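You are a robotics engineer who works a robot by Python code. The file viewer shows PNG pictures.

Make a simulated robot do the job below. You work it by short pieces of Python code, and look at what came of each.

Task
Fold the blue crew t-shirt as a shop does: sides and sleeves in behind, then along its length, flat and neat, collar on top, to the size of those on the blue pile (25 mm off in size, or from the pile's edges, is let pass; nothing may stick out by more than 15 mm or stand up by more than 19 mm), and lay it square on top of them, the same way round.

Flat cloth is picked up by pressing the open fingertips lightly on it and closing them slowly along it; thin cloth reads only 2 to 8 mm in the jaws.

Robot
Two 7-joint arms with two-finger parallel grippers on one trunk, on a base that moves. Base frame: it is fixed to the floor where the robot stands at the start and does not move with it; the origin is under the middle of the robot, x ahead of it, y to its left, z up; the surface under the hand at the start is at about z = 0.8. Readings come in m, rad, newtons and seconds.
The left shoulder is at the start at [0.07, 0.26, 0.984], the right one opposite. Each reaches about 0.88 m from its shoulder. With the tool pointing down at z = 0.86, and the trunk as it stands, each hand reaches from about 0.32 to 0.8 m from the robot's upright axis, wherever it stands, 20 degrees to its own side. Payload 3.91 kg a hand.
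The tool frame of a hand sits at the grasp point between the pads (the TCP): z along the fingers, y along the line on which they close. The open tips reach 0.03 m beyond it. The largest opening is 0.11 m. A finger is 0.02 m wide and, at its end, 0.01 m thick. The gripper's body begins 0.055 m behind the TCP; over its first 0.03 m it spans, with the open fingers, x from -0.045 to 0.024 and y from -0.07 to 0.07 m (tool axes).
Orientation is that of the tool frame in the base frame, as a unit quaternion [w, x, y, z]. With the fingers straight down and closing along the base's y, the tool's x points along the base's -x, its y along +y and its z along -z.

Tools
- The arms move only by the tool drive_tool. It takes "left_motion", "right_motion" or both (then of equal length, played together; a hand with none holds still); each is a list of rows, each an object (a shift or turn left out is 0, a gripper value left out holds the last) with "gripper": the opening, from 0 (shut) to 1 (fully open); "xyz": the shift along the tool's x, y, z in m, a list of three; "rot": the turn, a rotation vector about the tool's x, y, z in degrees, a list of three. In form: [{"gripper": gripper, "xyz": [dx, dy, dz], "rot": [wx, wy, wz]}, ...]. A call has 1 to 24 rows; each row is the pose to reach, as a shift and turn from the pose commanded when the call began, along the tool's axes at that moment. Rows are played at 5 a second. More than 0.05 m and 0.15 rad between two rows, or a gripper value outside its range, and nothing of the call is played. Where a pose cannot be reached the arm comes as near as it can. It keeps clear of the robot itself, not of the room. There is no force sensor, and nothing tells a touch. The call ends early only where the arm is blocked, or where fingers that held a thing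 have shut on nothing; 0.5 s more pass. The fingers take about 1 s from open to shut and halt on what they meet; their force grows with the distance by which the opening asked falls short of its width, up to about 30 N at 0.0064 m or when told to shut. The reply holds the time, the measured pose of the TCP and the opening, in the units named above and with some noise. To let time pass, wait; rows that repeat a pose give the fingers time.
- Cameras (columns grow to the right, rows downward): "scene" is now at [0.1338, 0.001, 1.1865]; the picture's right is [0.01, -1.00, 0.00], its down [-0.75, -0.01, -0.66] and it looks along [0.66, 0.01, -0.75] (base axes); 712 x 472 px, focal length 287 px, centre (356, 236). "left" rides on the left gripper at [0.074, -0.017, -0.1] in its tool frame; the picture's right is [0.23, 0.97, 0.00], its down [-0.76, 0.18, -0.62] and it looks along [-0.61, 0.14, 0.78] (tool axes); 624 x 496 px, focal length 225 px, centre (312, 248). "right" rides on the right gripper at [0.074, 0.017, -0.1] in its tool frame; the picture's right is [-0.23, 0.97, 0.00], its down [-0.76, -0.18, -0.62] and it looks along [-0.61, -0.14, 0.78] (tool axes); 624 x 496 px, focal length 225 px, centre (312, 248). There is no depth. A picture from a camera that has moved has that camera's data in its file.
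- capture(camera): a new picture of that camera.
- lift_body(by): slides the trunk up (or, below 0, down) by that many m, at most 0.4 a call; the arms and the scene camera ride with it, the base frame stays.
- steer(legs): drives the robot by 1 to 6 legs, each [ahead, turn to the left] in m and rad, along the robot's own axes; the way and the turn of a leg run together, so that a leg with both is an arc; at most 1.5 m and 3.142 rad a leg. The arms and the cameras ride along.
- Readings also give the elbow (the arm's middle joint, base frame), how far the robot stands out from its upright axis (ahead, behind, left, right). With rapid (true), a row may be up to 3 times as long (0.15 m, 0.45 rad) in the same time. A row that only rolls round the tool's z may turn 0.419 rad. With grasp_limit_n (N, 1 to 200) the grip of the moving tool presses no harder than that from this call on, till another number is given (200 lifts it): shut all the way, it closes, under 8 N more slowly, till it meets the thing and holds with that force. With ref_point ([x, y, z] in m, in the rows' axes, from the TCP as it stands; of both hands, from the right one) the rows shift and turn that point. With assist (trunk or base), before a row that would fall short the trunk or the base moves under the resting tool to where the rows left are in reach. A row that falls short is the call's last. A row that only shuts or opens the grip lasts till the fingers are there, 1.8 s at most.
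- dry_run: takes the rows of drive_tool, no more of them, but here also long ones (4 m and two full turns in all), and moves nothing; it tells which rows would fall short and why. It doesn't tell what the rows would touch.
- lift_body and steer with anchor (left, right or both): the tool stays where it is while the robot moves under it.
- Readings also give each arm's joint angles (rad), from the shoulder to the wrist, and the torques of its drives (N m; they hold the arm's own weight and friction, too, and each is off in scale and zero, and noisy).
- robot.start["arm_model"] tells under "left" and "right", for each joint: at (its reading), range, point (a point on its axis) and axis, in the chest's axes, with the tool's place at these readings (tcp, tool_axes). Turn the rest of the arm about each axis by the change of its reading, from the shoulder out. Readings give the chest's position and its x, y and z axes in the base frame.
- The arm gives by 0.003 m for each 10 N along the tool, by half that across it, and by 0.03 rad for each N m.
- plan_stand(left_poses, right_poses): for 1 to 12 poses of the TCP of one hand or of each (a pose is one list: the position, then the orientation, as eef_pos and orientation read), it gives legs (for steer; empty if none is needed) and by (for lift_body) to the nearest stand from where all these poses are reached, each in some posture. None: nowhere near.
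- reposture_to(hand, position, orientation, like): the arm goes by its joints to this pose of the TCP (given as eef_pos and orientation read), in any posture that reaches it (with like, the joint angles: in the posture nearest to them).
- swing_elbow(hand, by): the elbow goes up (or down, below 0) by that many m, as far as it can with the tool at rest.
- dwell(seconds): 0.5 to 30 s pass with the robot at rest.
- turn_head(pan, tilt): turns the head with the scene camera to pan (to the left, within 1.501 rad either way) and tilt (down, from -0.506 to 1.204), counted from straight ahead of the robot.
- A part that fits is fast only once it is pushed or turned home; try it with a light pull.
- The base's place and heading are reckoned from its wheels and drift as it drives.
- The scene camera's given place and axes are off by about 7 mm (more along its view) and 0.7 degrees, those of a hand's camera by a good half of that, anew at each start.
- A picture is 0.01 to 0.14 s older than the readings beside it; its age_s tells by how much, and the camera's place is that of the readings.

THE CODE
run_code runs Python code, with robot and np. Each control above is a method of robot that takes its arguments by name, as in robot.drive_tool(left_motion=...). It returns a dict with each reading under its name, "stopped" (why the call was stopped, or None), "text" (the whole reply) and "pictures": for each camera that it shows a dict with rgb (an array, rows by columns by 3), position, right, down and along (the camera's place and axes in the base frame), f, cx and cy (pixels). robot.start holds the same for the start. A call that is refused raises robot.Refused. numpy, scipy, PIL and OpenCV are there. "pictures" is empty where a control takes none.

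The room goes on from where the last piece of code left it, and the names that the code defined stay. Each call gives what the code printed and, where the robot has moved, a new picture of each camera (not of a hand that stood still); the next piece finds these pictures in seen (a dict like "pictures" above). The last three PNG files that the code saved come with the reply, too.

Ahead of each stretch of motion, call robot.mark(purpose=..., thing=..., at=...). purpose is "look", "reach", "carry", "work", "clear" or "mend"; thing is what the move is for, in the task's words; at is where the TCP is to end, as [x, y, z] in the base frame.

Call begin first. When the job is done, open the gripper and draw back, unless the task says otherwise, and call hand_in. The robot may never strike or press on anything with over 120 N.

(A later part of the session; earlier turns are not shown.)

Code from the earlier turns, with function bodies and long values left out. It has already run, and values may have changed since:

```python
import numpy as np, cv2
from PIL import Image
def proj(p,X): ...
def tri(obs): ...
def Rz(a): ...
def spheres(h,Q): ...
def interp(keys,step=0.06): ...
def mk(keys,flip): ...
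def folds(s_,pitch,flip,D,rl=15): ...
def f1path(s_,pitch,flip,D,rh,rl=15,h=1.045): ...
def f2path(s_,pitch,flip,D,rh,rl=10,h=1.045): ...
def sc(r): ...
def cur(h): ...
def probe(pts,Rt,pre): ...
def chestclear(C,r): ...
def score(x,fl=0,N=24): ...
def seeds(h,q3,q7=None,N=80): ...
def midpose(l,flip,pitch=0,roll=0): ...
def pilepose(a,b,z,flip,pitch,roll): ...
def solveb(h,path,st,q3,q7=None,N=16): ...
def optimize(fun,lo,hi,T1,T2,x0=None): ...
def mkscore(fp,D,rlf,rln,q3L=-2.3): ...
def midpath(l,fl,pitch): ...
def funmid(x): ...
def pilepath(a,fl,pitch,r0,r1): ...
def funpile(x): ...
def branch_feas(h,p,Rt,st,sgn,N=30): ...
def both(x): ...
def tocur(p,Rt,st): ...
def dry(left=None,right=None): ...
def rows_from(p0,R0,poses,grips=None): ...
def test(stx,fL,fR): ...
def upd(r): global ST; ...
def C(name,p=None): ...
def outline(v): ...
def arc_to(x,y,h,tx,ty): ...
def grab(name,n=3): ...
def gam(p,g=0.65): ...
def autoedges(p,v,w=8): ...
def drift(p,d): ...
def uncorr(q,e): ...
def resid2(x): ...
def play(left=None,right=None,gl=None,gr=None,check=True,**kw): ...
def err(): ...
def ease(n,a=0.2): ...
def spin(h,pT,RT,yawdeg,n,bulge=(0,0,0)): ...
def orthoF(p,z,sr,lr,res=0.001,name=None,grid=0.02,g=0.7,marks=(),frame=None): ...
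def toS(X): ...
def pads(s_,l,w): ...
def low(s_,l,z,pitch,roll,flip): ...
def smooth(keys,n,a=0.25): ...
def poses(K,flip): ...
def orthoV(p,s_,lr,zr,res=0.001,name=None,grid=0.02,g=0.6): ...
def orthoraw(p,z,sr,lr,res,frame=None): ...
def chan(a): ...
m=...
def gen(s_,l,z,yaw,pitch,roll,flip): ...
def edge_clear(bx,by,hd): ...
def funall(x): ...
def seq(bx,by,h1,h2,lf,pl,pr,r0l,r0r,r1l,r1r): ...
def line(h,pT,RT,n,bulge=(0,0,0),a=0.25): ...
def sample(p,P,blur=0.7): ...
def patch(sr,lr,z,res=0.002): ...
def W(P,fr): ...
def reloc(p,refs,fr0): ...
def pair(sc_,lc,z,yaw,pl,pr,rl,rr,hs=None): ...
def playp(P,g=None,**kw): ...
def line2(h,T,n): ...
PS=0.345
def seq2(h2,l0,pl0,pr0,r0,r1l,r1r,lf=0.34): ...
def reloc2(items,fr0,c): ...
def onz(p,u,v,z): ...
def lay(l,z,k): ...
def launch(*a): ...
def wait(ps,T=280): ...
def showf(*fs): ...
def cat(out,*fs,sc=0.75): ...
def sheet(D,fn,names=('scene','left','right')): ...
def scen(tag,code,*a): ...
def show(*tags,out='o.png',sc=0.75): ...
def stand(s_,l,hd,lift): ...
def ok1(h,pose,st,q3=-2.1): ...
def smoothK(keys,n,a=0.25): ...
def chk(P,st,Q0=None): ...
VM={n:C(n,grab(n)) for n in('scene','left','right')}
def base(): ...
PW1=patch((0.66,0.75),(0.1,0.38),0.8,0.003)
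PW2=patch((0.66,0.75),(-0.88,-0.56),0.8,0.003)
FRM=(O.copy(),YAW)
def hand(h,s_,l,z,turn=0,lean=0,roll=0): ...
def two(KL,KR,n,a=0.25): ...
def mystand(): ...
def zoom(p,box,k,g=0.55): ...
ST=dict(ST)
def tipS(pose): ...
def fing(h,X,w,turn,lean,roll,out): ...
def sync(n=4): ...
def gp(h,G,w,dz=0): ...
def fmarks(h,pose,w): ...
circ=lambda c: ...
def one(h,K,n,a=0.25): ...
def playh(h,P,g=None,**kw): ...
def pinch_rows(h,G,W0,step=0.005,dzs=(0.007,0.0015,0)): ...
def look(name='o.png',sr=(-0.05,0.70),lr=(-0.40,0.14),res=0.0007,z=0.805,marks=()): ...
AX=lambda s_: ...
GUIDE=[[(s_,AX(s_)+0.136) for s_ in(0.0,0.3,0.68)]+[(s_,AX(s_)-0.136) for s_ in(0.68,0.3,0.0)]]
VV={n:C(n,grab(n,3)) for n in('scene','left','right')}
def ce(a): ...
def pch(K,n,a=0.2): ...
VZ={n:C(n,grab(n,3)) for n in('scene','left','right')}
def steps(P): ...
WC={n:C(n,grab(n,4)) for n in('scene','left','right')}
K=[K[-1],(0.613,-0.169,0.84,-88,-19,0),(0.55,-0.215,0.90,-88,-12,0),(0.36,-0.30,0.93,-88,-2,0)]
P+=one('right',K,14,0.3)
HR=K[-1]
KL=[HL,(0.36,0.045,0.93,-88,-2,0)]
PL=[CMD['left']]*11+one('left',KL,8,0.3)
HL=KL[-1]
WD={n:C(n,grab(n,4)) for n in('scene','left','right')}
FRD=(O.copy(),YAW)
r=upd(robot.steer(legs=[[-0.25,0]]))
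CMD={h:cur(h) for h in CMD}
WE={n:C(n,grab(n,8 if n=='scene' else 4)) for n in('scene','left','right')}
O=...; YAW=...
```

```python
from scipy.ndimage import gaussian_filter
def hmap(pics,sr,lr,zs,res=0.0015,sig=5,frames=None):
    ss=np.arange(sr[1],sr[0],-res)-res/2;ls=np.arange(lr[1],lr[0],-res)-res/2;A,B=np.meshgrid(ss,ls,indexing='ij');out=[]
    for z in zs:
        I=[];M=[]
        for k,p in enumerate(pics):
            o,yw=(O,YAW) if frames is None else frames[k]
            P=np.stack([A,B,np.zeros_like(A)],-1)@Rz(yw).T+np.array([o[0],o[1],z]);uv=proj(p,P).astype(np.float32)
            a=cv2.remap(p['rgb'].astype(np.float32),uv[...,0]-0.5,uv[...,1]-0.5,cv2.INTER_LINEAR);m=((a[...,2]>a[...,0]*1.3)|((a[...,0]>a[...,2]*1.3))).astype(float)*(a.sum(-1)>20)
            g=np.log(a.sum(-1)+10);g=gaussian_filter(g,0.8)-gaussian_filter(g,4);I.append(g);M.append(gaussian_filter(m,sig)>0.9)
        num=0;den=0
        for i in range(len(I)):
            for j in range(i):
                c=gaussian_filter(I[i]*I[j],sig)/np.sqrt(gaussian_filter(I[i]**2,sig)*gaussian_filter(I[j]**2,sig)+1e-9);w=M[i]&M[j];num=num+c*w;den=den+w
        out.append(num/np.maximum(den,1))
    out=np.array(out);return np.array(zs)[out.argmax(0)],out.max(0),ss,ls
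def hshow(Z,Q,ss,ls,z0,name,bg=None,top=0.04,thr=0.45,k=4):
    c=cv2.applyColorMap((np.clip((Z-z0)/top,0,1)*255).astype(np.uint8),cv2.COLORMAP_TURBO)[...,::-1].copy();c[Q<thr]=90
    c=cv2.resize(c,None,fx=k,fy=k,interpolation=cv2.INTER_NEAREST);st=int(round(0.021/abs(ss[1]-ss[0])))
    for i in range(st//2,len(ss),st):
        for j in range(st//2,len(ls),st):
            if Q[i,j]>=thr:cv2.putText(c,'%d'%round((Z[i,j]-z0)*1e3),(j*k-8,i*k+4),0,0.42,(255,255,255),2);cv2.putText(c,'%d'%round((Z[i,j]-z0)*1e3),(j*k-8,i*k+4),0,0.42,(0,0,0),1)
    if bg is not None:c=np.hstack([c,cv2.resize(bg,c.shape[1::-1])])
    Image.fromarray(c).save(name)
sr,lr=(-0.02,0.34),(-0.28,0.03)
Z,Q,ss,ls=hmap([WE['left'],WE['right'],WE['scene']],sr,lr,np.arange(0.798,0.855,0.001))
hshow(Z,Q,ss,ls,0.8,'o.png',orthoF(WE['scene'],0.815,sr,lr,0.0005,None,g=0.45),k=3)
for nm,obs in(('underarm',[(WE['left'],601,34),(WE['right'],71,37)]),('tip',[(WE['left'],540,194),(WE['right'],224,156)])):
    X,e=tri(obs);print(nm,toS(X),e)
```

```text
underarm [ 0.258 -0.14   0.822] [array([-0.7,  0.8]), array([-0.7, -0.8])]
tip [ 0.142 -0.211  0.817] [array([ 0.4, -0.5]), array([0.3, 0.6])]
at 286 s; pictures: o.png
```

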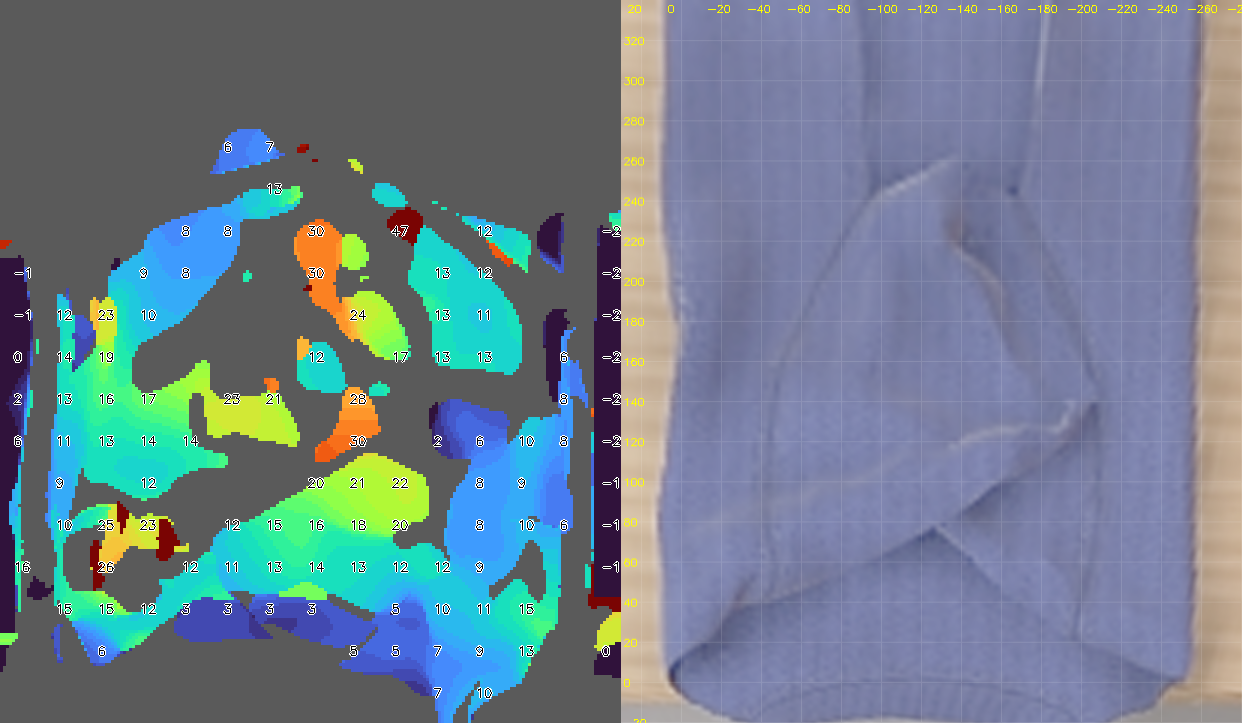

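```python
GL=dict(X=(0.026,-0.019,0.8034),turn=-88,lean=0,roll=-3,out=(0,1));GR=dict(X=(0.026,-0.234,0.8034),turn=-88,lean=0,roll=-3,out=(0,-1));W0=0.040
tl,tr=gp('left',GL,W0,0.035),gp('right',GR,W0,0.035)
for t_ in(tl,tr):print([toS(t_[0]+0.03*t_[1][:,2]+k*W0/2*t_[1][:,1]) for k in(-1,1)])
L_,R_=line('left',*tl,7,(0,0,0.008),a=0.3),line('right',*tr,7,(0,0,0.008),a=0.3)
print(dry([gp('left',GL,0.007)],[gp('right',GR,0.007)]))
r=play(L_,R_,[W0/0.11]*7,[W0/0.11]*7);err()
WF={n:C(n,grab(n,4)) for n in('left','right')}
a=orthoF(WF['left'],0.806,(-0.04,0.12),(-0.12,0.08),0.00032,None,grid=0.02,g=0.45,marks=fmarks('left',tl,W0));b=orthoF(WF['right'],0.806,(-0.04,0.12),(-0.33,-0.13),0.00032,None,grid=0.02,g=0.45,marks=fmarks('right',tr,W0))
Image.fromarray(np.hstack([a,b])).save('o.png')
```

```text
[array([0.025, 0.021, 0.836]), array([ 0.026, -0.019,  0.838])]
[array([ 0.026, -0.234,  0.838]), array([ 0.025, -0.274,  0.836])]
every row is in reach
left err mm [-1.8 -0.2  1. ] deg [ 0.1 -0.3  0.1] w 0.0394 q [1.276, 0.257, -2.028, 2.072, -1.175, -0.52, 0.241] tau [18.22, -0.33, 5.65, 1.54, -0.07, 0.03, -0.11]
right err mm [-1.9 -0.3 -0.1] deg [-0.1 -0.2  0.2] w 0.0394 q [1.262, 0.363, -2.016, 2.103, -1.168, -0.536, 0.138] tau [13.9, 0.29, 8.04, 3.53, -0.02, 0.09, 0.1]
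at 288 s; pictures: scene, right, left, o.png
```

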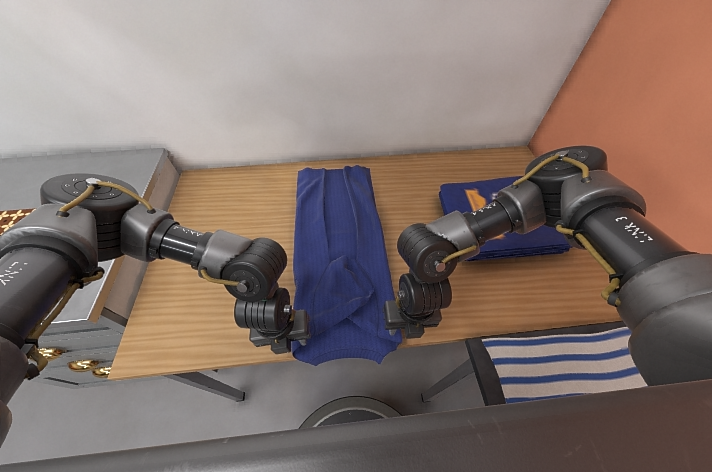

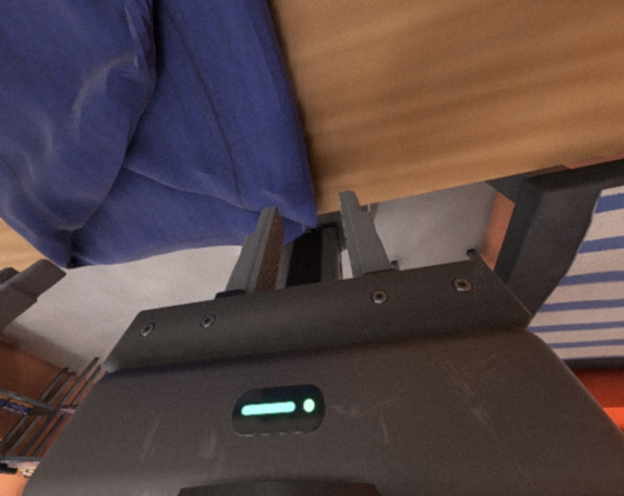

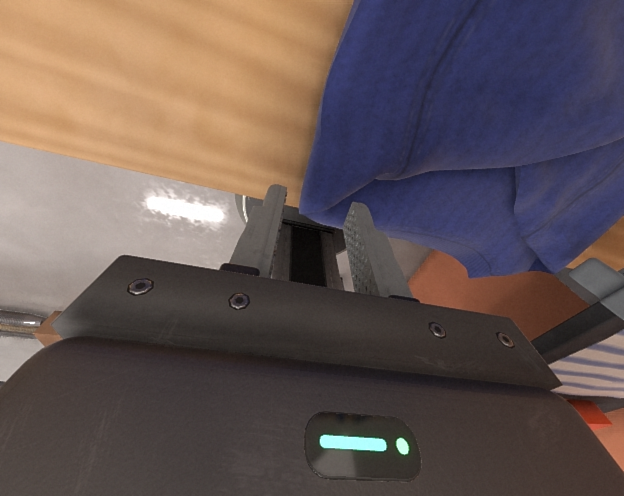

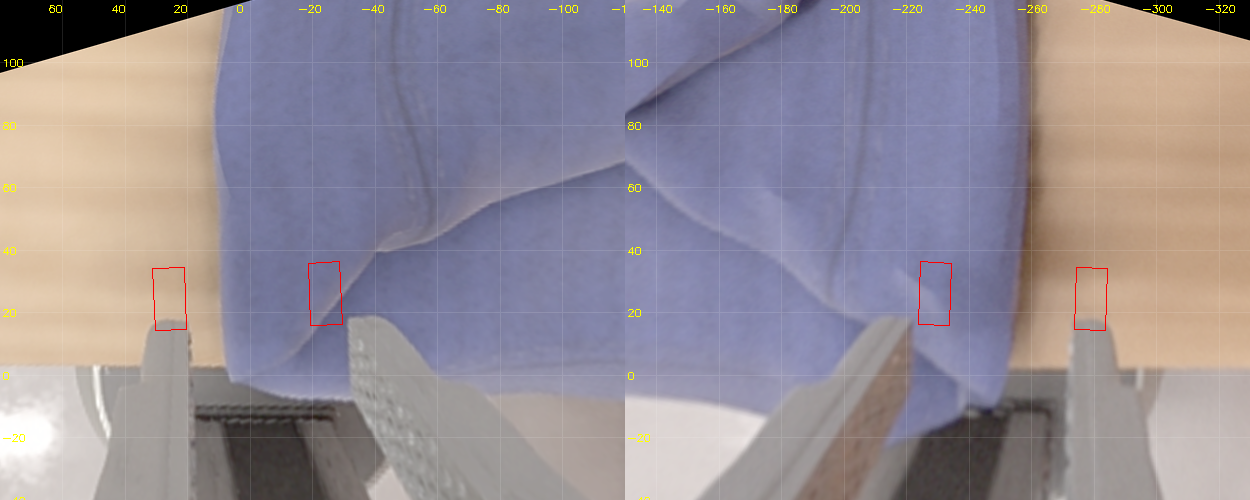

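```python
CMD={h:cur(h) for h in CMD}
GL['X']=(0.027,-0.015,0.8033);GR['X']=(0.025,-0.233,0.8033)
PL,g=pinch_rows('left',GL,W0,dzs=(0.02,0.008,0.0015,0));PR,_=pinch_rows('right',GR,W0,dzs=(0.02,0.008,0.0015,0))
r=play(PL,PR,g,g);err()
if min(ST['left_grip_width'],ST['right_grip_width'])>0.0025:
    tL,tR=tipS(CMD['left']),tipS(CMD['right']);print(tL,tR)
    KL=[(tL[0],tL[1],0.8033,-88,0,-3),(0.031,-0.008,0.835,-76,0,-3),(0.052,-0.007,0.875,-52,0,-6),(0.09,-0.007,0.905,-28,0,-10),(0.135,-0.007,0.915,-10,0,-14)]
    KR=[(tR[0],tR[1],0.8033,-88,0,-3),(0.03,-0.24,0.835,-76,0,-3),(0.051,-0.242,0.875,-52,0,-6),(0.09,-0.243,0.905,-28,0,-10),(0.135,-0.244,0.915,-10,0,-14)]
    P=two(KL,KR,14,0.15);print(np.max(steps([p[0] for p in P]),0))
    robot.mark(purpose='work',thing='blue crew t-shirt',at=[float(v) for v in hand('left',0.60,-0.007,0.822,85,19,0)[0]])
    r=playp(P);HL,HR=KL[-1],KR[-1];err()
```

```text
left err mm [0.5 0.6 1. ] deg [-0.2 -0.2  0.1] w 0.0052 q [1.211, 0.236, -2.046, 1.946, -1.101, -0.536, 0.127] tau [16.31, -2.03, 5.61, 1.28, 0.2, -0.15, -0.08]
right err mm [ 0.7 -0.4  1.3] deg [ 0.3 -0.1  0. ] w 0.0038 q [1.197, 0.323, -2.03, 1.984, -1.101, -0.559, 0.051] tau [12.68, -0.93, 6.97, 2.89, 0.14, 0.22, 0.04]
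[ 0.027 -0.012  0.803] [ 0.025 -0.236  0.803]
[0.014 0.135]
left err mm [ 0.7  0.3 -0.6] deg [-0.   0.4  0. ] w 0.0049 q [1.51, 0.237, -2.007, 2.042, -1.197, -0.49, 1.607] tau [19.44, -0.19, 6.26, 0.15, -0.53, -0.23, 0.0]
right err mm [ 0.5 -0.1  0.7] deg [-0.1  0.1 -0.1] w 0.0035 q [1.463, 0.346, -1.936, 2.079, -1.251, -0.522, 1.52] tau [15.16, 0.78, 8.37, 1.52, -0.27, -0.09, 0.07]
at 295 s; pictures: scene, right, left
```

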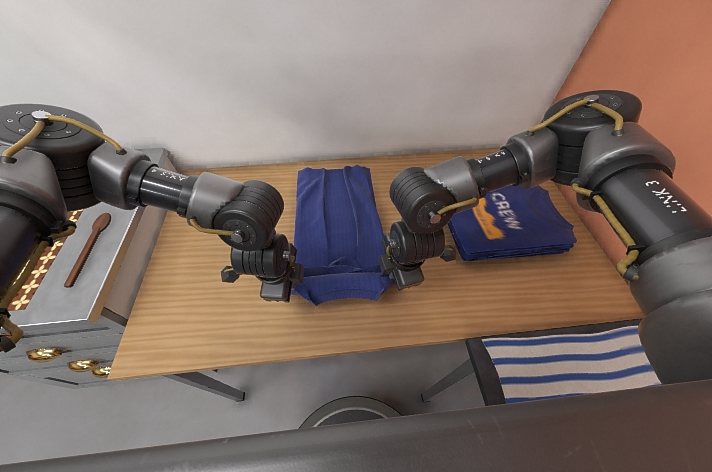

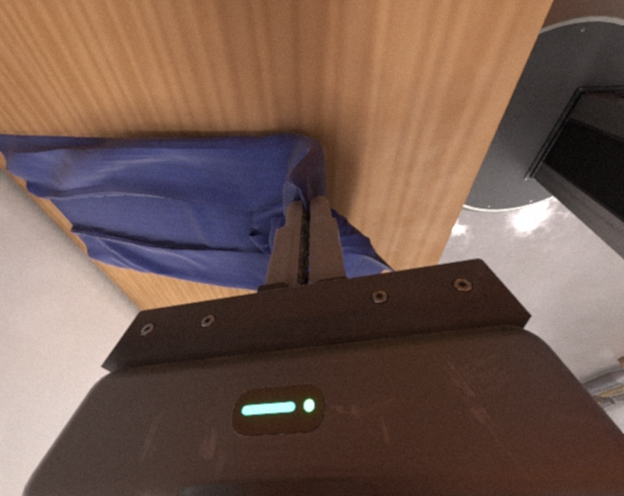

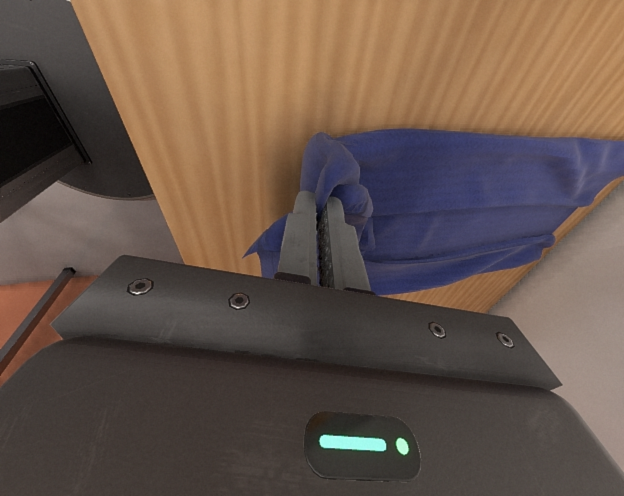

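```python
r=upd(robot.steer(legs=[[0.245,0]]));print(r['stopped'],toS(base()));CMD={h:cur(h) for h in CMD}
WG={n:C(n,grab(n,4)) for n in('scene','left','right')}
O,YAW=reloc2([(WG['scene'],P_,VM['scene'],FRM) for P_ in(patch((0.2,0.49),(-0.82,-0.62),0.853,0.003),PW1,PW2)],(O,YAW),base());print(O,YAW,toS(base()),tipS(CMD['left']),tipS(CMD['right']))
orthoF(WG['scene'],0.805,(0.1,0.71),(-0.38,0.12),0.0007,'o2.png',grid=0.02,g=0.5,marks=GUIDE);
```

```text
None [-0.063 -0.109  0.   ]
[0.977 0.249 0.741]
[-7.609 -0.053  2.226]
[ 0.359 -0.037  0.   ] 4.699797206585119 [-0.056 -0.109  0.   ] [ 0.389 -0.01   0.914] [ 0.388 -0.248  0.915]
at 298 s; pictures: scene, right, left, o2.png
```

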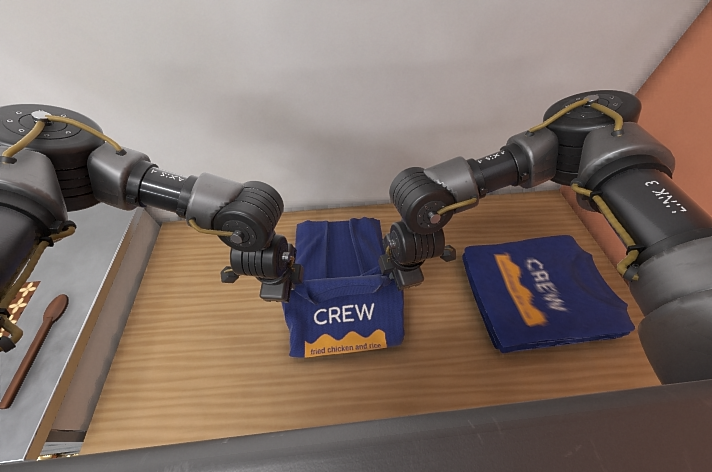

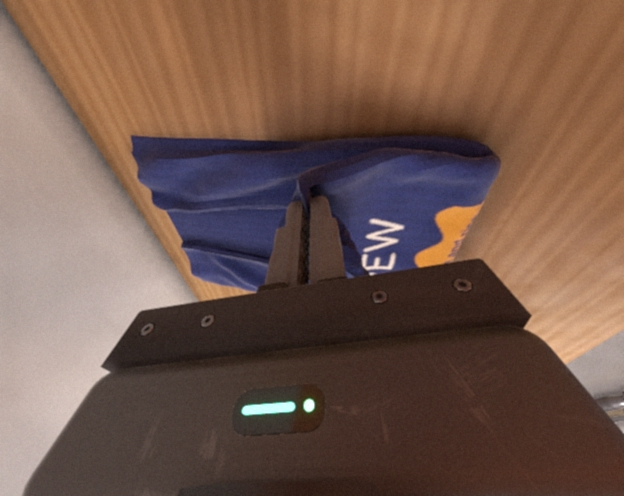

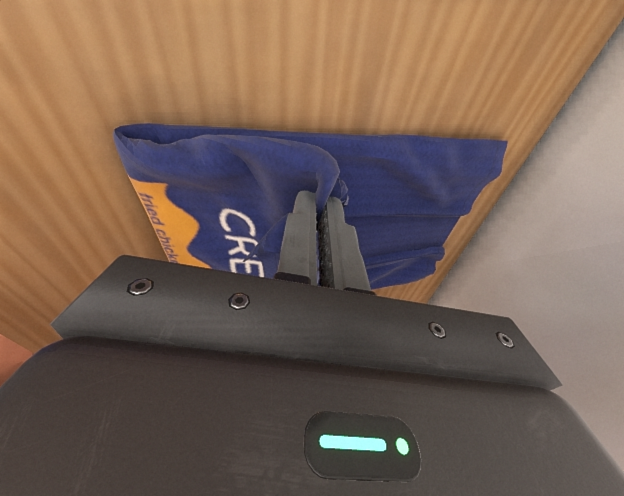

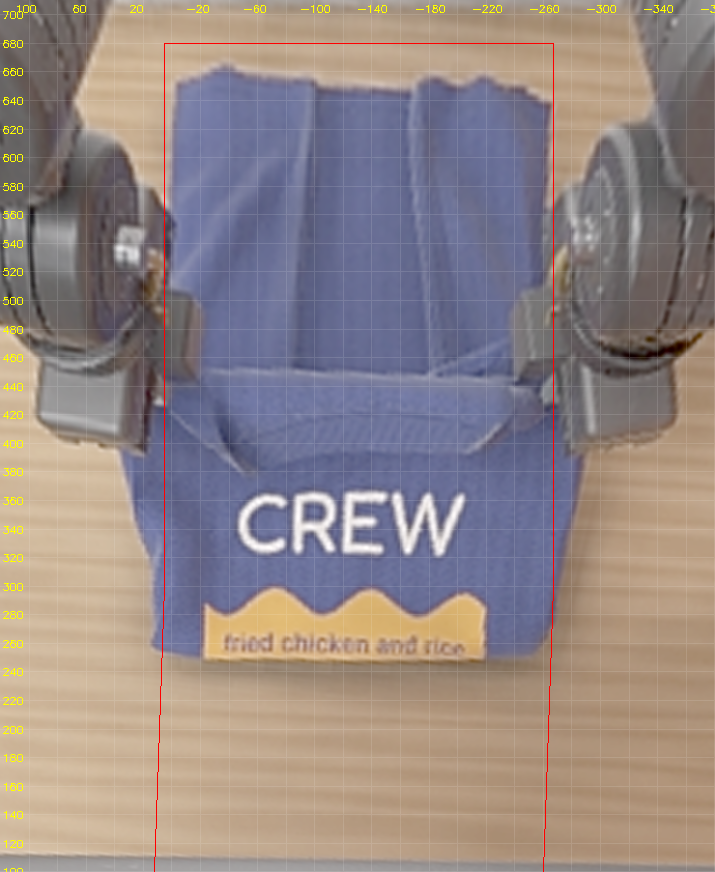

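```python
O,YAW=reloc2([(WG['scene'],patch((0.5,0.68),(-0.255,-0.02),0.808,0.002),WD['scene'],FRD),(WG['scene'],patch((0.2,0.49),(-0.82,-0.6),0.853,0.003),WD['scene'],FRD),(WG['scene'],patch((0.66,0.75),(-0.25,0.0),0.8,0.003),WD['scene'],FRD)],(np.array([0.367,-0.037,0]),4.477),base());FRG=(O.copy(),YAW)
tL,tR=tipS(CMD['left']),tipS(CMD['right']);print(O,YAW,toS(base()),tL,tR)
a=orthoF(WG['left'],0.803,(0.45,0.70),(-0.30,0.04),0.0005,None,grid=0.02,g=0.45);b=orthoF(WG['right'],0.803,(0.45,0.70),(-0.30,0.04),0.0005,None,grid=0.02,g=0.45)
Image.fromarray(np.hstack([a,b])).save('o.png')
```

```text
[0.999 0.981 0.994]
[-1.593  3.255 -4.539]
[ 0.366 -0.034  0.   ] 4.023053183215358 [-0.062 -0.112  0.   ] [ 0.382 -0.008  0.914] [ 0.384 -0.245  0.915]
at 298 s; pictures: o.png
```

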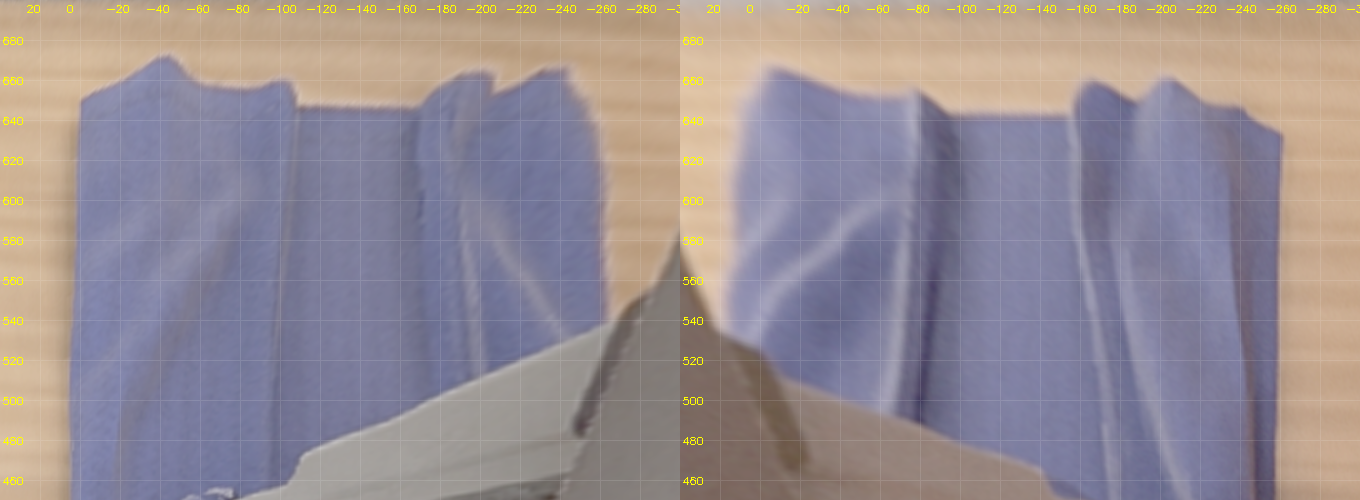

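```python
KL=[(*tL,-10,0,-14),(0.46,-0.009,0.914,14,4,-12),(0.53,-0.011,0.90,46,10,-7),(0.575,-0.012,0.872,73,16,-2),(0.59,-0.012,0.842,87,20,0)]
KR=[(*tR,-10,0,-14),(0.46,-0.247,0.914,14,4,-12),(0.53,-0.249,0.90,46,10,-7),(0.575,-0.251,0.872,73,16,-2),(0.59,-0.251,0.842,87,20,0)]
P=two(KL,KR,18,0.15);print(np.max(steps([p[0] for p in P]),0))
r=playp(P);HL,HR=KL[-1],KR[-1];err()
WH={n:C(n,grab(n,4)) for n in('scene','left','right')}
orthoF(WH['scene'],0.82,(0.25,0.71),(-0.36,0.10),0.0005,'o2.png',grid=0.02,g=0.5,marks=GUIDE);
```

```text
[0.015 0.138]
left err mm [-0.9 -0.8  0.8] deg [-0.2  0.1  0.1] w 0.0035 q [1.265, 0.166, -1.761, 1.105, -0.981, -0.424, 2.393] tau [24.45, -1.23, 6.39, -1.47, 0.35, -0.33, -0.16]
right err mm [-1.   0.4  0.8] deg [-0.1 -0.1 -0. ] w 0.0035 q [1.241, 0.258, -1.7, 1.157, -0.984, -0.457, 2.314] tau [18.55, -0.44, 9.9, 1.02, 0.42, -0.25, 0.05]
at 303 s; pictures: scene, right, left, o2.png
```

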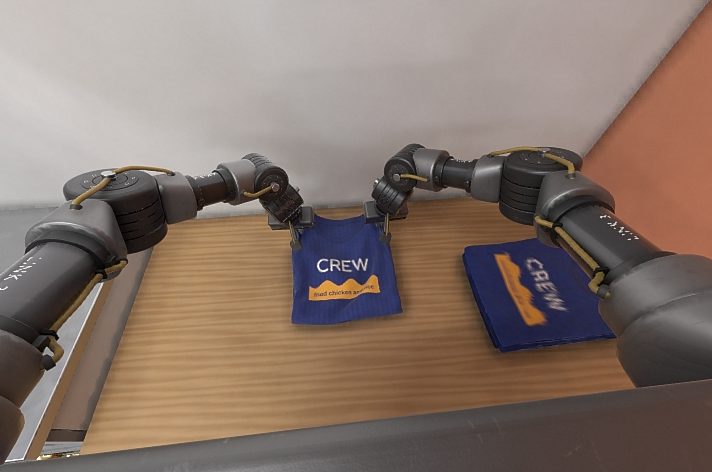

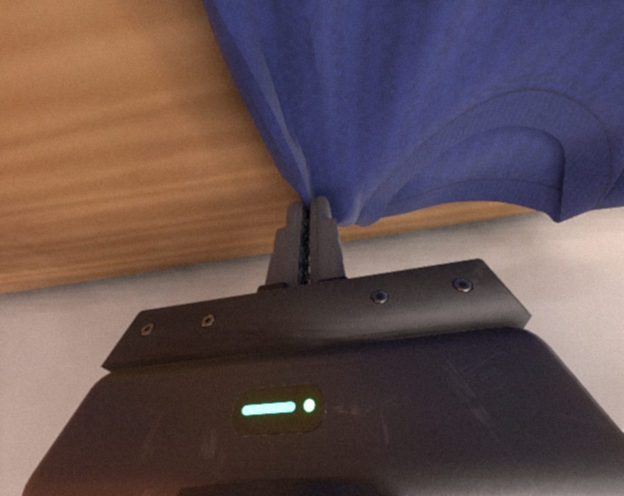

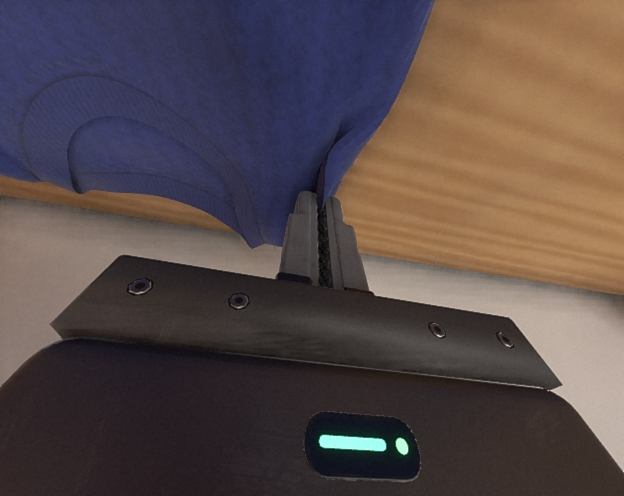

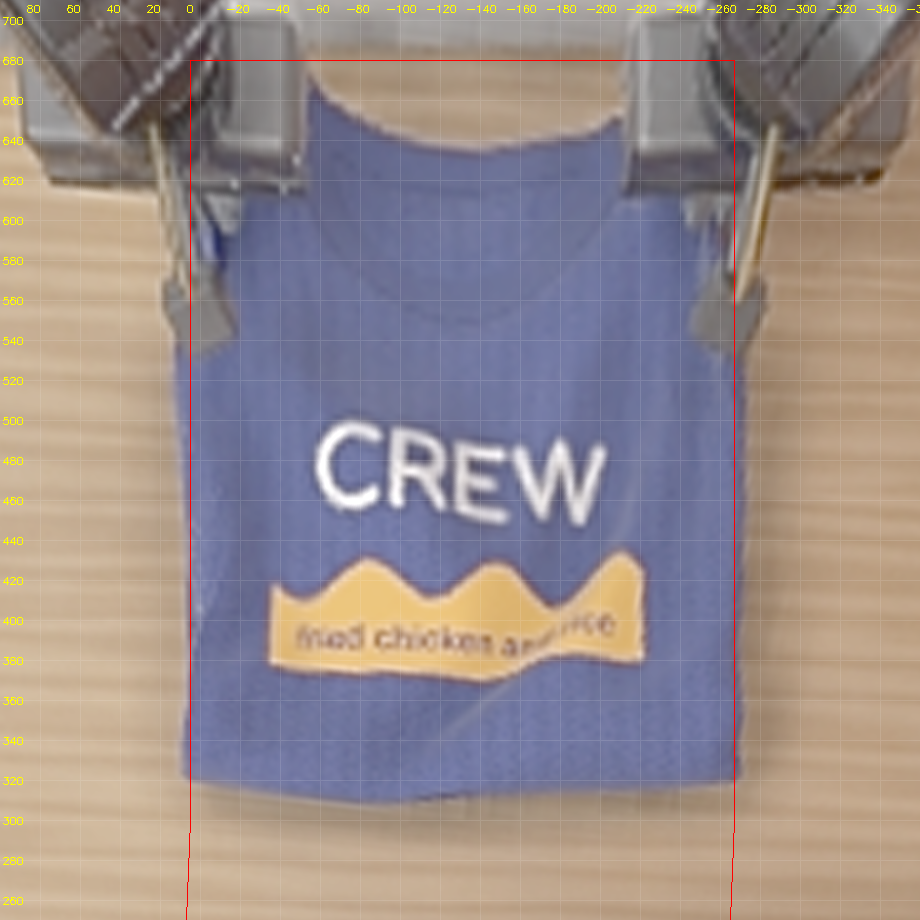

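```python
KL=[HL,(0.597,-0.008,0.822,88,20,0)];KR=[HR,(0.597,-0.255,0.822,88,20,0)]
P=two(KL,KR,3,0.4);P+=[P[-1]]*2
KL=[KL[-1],(0.594,-0.004,0.85,84,19,0),(0.575,0.01,0.89,50,12,-2),(0.53,0.025,0.915,8,4,-4)]
KR=[KR[-1],(0.594,-0.259,0.85,84,19,0),(0.575,-0.273,0.89,50,12,-2),(0.53,-0.288,0.915,8,4,-4)]
K=pch([a+b for a,b in zip(KL,KR)],15,0.15);P+=[(hand('left',*k[:6]),hand('right',*k[6:])) for k in K];print(np.max(steps([p[0] for p in P]),0))
robot.mark(purpose='clear',thing='blue crew t-shirt',at=[float(v) for v in P[-1][0][0]])
r=playp(P,[0,0,0,0.13,0.28]+[0.4]*15);HL,HR=KL[-1],KR[-1];err()
WI={n:C(n,grab(n,6)) for n in('scene','left','right')}
orthoF(WI['scene'],0.82,(0.27,0.71),(-0.33,0.07),0.0005,'o2.png',grid=0.02,g=0.5);
```

```text
[0.012 0.171]
Traceback (most recent call last):
  File "code147", line 7, in <module>
    r=playp(P,[0,0,0,0.13,0.28]+[0.4]*15);HL,HR=KL[-1],KR[-1];err()
  File "code66", line 6, in playp
    def playp(P,g=None,**kw):return play([p[0] for p in P],[p[1] for p in P],g,g,**kw)
                                    ~~~~^^^^^^^^^^^^^^^^^^^^^^^^^^^^^^^^^^^^^^^^^^^^^^
  File "code38", line 13, in play
    r=upd(robot.drive_tool(**args,**kw))
          ~~~~~~~~~~~~~~~~^^^^^^^^^^^^^
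Refused: row 13 steps farther than a row can; nothing moved
at 303 s; pictures: scene
```

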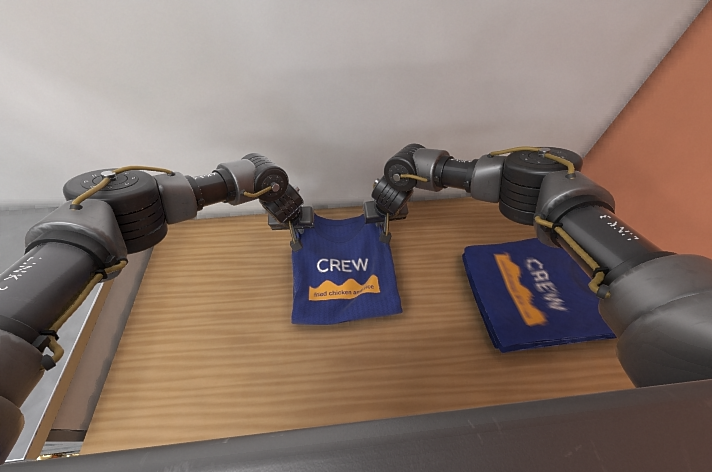

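```python
KL=[HL,(0.597,-0.008,0.822,88,20,0)];KR=[HR,(0.597,-0.255,0.822,88,20,0)]
P=two(KL,KR,3,0.4);P+=[P[-1]]*2
KL=[KL[-1],(0.594,-0.004,0.855,76,18,0),(0.575,0.01,0.893,42,11,-2),(0.54,0.022,0.91,8,4,-4)]
KR=[KR[-1],(0.594,-0.259,0.855,76,18,0),(0.575,-0.273,0.893,42,11,-2),(0.54,-0.285,0.91,8,4,-4)]
K=pch([a+b for a,b in zip(KL,KR)],15,0.12);P+=[(hand('left',*k[:6]),hand('right',*k[6:])) for k in K];m=np.max(steps([p[0] for p in P]),0);print(m);assert m[1]<0.149
r=playp(P,[0,0,0,0.13,0.28]+[0.4]*15);HL,HR=KL[-1],KR[-1];err()
WI={n:C(n,grab(n,6)) for n in('scene','left','right')}
orthoF(WI['scene'],0.82,(0.27,0.71),(-0.33,0.07),0.0005,'o2.png',grid=0.02,g=0.5);
```

```text
[0.01  0.151]
Traceback (most recent call last):
  File "code148", line 5, in <module>
    K=pch([a+b for a,b in zip(KL,KR)],15,0.12);P+=[(hand('left',*k[:6]),hand('right',*k[6:])) for k in K];m=np.max(steps([p[0] for p in P]),0);print(m);assert m[1]<0.149
                                                                                                                                                               ^^^^^^^^^^
AssertionError
at 303 s; pictures: none, as the robot has not moved
```

```python
P=P[:5];K=pch([a+b for a,b in zip(KL,KR)],17,0.12);P+=[(hand('left',*k[:6]),hand('right',*k[6:])) for k in K];m=np.max(steps([p[0] for p in P]),0);print(m);assert m[1]<0.149
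r=playp(P,[0,0,0,0.13,0.28]+[0.4]*17);HL,HR=KL[-1],KR[-1];err()
WI={n:C(n,grab(n,6)) for n in('scene','left','right')}
orthoF(WI['scene'],0.82,(0.27,0.71),(-0.33,0.07),0.0005,'o2.png',grid=0.02,g=0.5);
```

```text
[0.01  0.135]
left err mm [-0.6  0.   0.3] deg [-0.   0.   0.2] w 0.0435 q [1.545, 0.232, -2.032, 1.318, -1.023, 0.042, 1.262] tau [23.85, -1.43, 6.27, -2.91, -0.03, -0.01, -0.12]
right err mm [-0.9  0.3  0.9] deg [-0.1 -0.   0.1] w 0.0435 q [1.524, 0.321, -1.977, 1.34, -1.059, 0.012, 1.173] tau [18.54, 0.59, 9.4, -0.22, 0.05, 0.04, 0.08]
at 316 s; pictures: scene, right, left, o2.png
```

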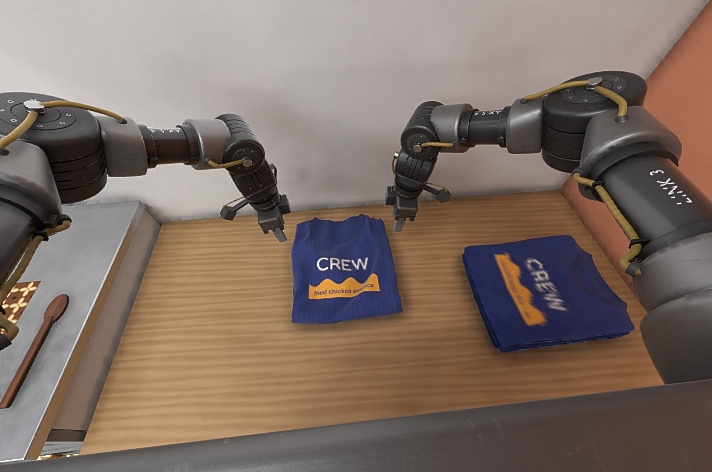

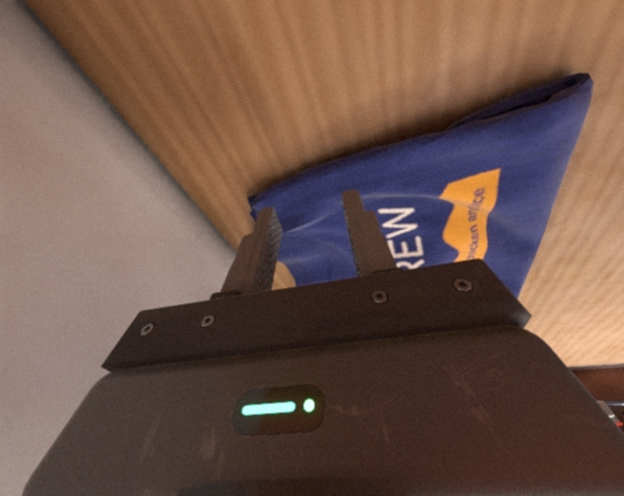

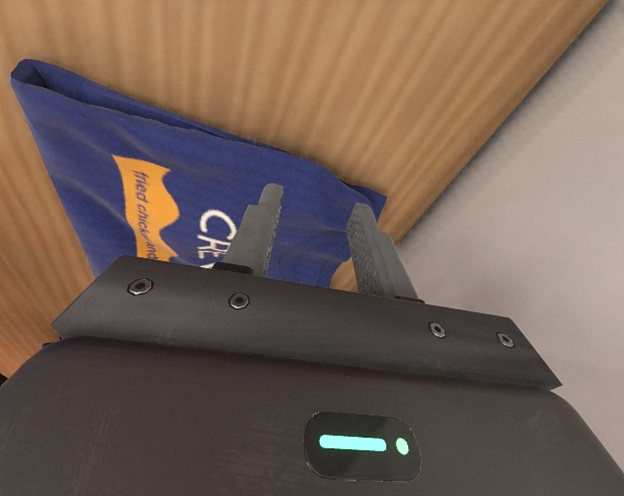

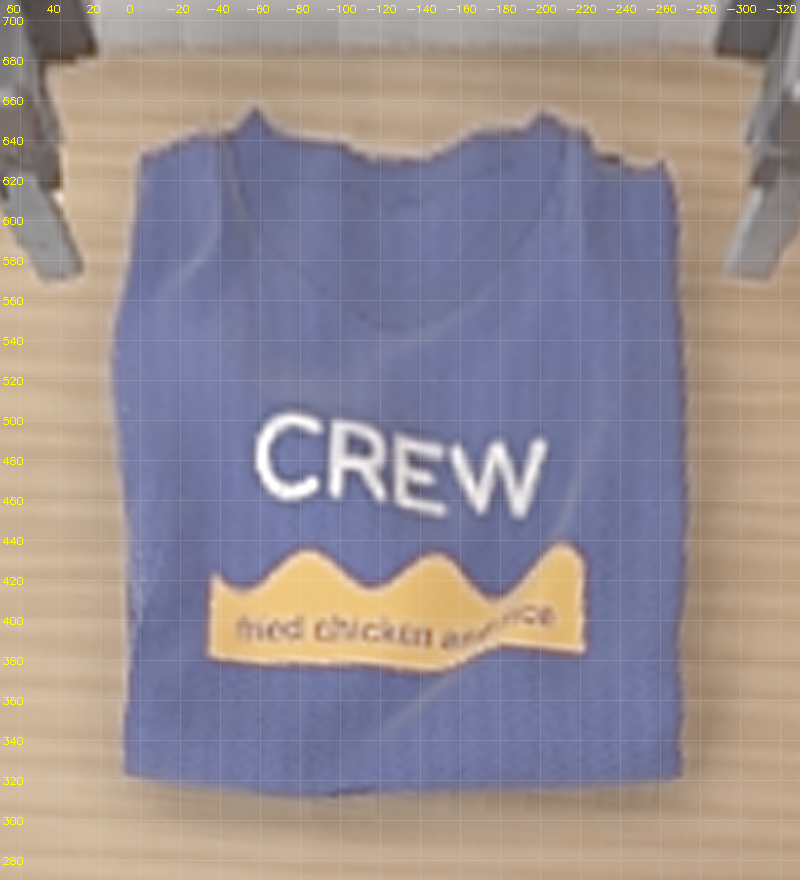

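```python
sr,lr=(0.29,0.68),(-0.30,0.03)
Z,Q,ss,ls=hmap([WI['left'],WI['right'],WI['scene']],sr,lr,np.arange(0.798,0.865,0.001))
hshow(Z,Q,ss,ls,0.8,'o.png',orthoF(WI['scene'],0.825,sr,lr,0.0005,None,g=0.45),k=3,top=0.05,thr=0.4)
Image.fromarray(np.vstack([zoom(WI['left'],(0,40,420,300),3,0.45),zoom(WI['right'],(204,50,624,310),3,0.45)])).save('o2.png')
```

```text
at 316 s; pictures: o.png, o2.png
```

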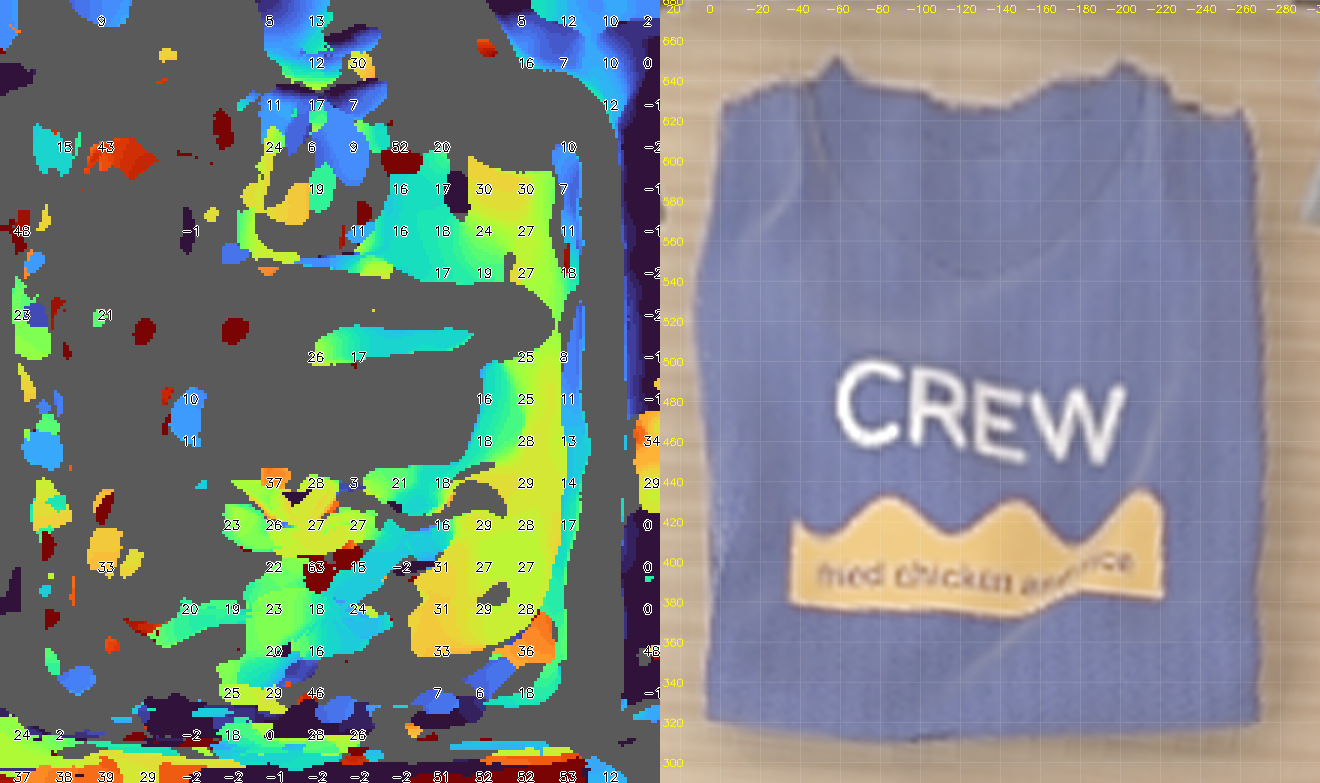

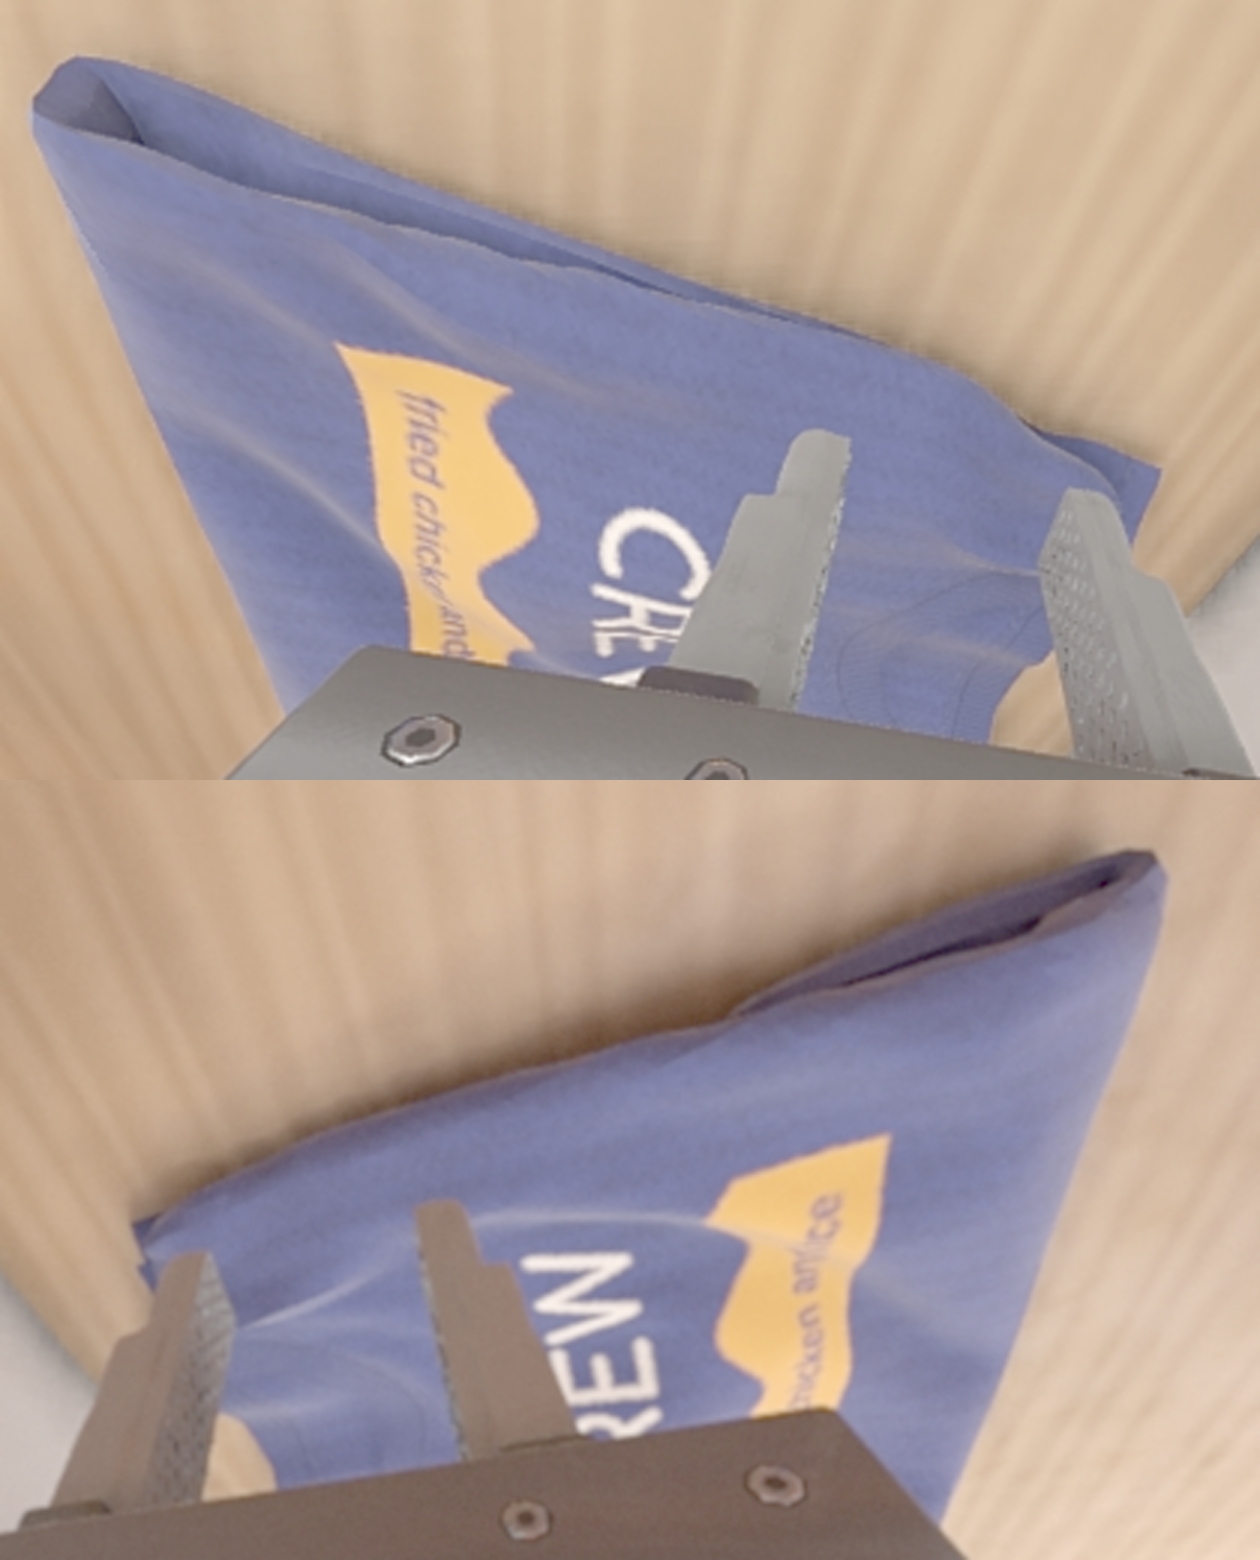

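```python
HS=0.1065
def pl2(l,z,rl,rr,pL=5,pR=10,s_=PS,yaw=0.6):return pair(s_,l,z,yaw,pL,pR,rl,rr)
for hd,lift in((-62,0.341),(-58,0.341),(-62,0.25),(-56,0.25),(-62,0.18)):
    st=stand(-0.097,-0.111,hd,lift);print(hd,lift,round(edge_clear(*st[:3]),3))
    for l,z,rl,rr in((-0.44,1.085,-10,0),(-0.48,1.075,-15,-5),(-0.55,1.04,-15,-10),(-0.62,0.98,-15,-12),(-0.70,0.875,-10,-10),(-0.70,0.875,-20,-20),(-0.70,0.875,-30,-30),(-0.76,0.875,-35,-35),(-0.80,0.875,-45,-45)):
        a,b=pl2(l,z,rl,rr,12,8);print('   ',l,z,rl,ok1('left',a,st),ok1('right',b,st))
```

```text
-62 0.341 0.018
    -0.44 1.085 -10 0.6 0.33
    -0.48 1.075 -15 0.6 0.34
    -0.55 1.04 -15 0.6 0.42
    -0.62 0.98 -15 0.6 0.48
    -0.7 0.875 -10 None 0.26
    -0.7 0.875 -20 0.6 0.44
    -0.7 0.875 -30 0.6 0.48
    -0.76 0.875 -35 None 0.47
    -0.8 0.875 -45 None 0.41
-58 0.341 0.025
    -0.44 1.085 -10 0.6 0.44
    -0.48 1.075 -15 0.6 0.46
    -0.55 1.04 -15 0.6 0.53
    -0.62 0.98 -15 0.6 0.58
    -0.7 0.875 -10 None 0.5
    -0.7 0.875 -20 None 0.59
    -0.7 0.875 -30 0.6 0.6
    -0.76 0.875 -35 None 0.6
    -0.8 0.875 -45 None 0.59
-62 0.25 0.018
    -0.44 1.085 -10 0.57 0.29
    -0.48 1.075 -15 0.6 0.29
    -0.55 1.04 -15 0.6 0.35
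    -0.62 0.98 -15 0.6 0.46
    -0.7 0.875 -10 None 0.43
    -0.7 0.875 -20 0.6 0.49
    -0.7 0.875 -30 0.6 0.5
    -0.76 0.875 -35 0.6 0.58
    -0.8 0.875 -45 0.6 0.6
-56 0.25 0.029
    -0.44 1.085 -10 0.6 0.46
    -0.48 1.075 -15 0.6 0.47
    -0.55 1.04 -15 0.6 0.55
    -0.62 0.98 -15 0.6 0.6
    -0.7 0.875 -10 None 0.6
    -0.7 0.875 -20 0.42 0.6
    -0.7 0.875 -30 0.6 0.6
    -0.76 0.875 -35 0.33 0.6
    -0.8 0.875 -45 None 0.6
-62 0.18 0.018
    -0.44 1.085 -10 0.54 0.27
    -0.48 1.075 -15 0.58 0.27
    -0.55 1.04 -15 0.6 0.31
    -0.62 0.98 -15 0.6 0.4
    -0.7 0.875 -10 None 0.46
    -0.7 0.875 -20 0.6 0.49
    -0.7 0.875 -30 0.6 0.49
    -0.76 0.875 -35 0.6 0.49
    -0.8 0.875 -45 0.6 0.6
at 316 s; pictures: none, as the robot has not moved
```

```python
CMD={h:cur(h) for h in CMD};LP=-0.1315;SA=0.573;W0=0.062
tl,tr=hand('left',SA,LP+HS,0.935),hand('right',SA,LP-HS,0.935)
robot.mark(purpose='reach',thing='blue crew t-shirt',at=[float(v) for v in hand('left',SA,LP+HS,0.807)[0]])
r=play(line('left',*tl,5,a=0.35),line('right',*tr,5,a=0.35),[W0/0.11]*5,[W0/0.11]*5)
r=upd(robot.lift_body(by=-0.09));print(r['stopped'],ST['chest position']);CMD={h:cur(h) for h in CMD};print(tipS(CMD['left']),tipS(CMD['right']))
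WJ={n:C(n,grab(n,4)) for n in('left','right')}
a=orthoF(WJ['left'],0.812,(0.50,0.68),(-0.13,0.05),0.0003,None,grid=0.02,g=0.45,marks=fmarks('left',tl,W0));b=orthoF(WJ['right'],0.812,(0.50,0.68),(-0.31,-0.13),0.0003,None,grid=0.02,g=0.45,marks=fmarks('right',tr,W0))
Image.fromarray(np.hstack([a,b])).save('o.png')
```

```text
None [0.3139, -0.1487, 1.2393]
[ 0.572 -0.025  0.847] [ 0.573 -0.238  0.846]
at 319 s; pictures: scene, right, left, o.png
```

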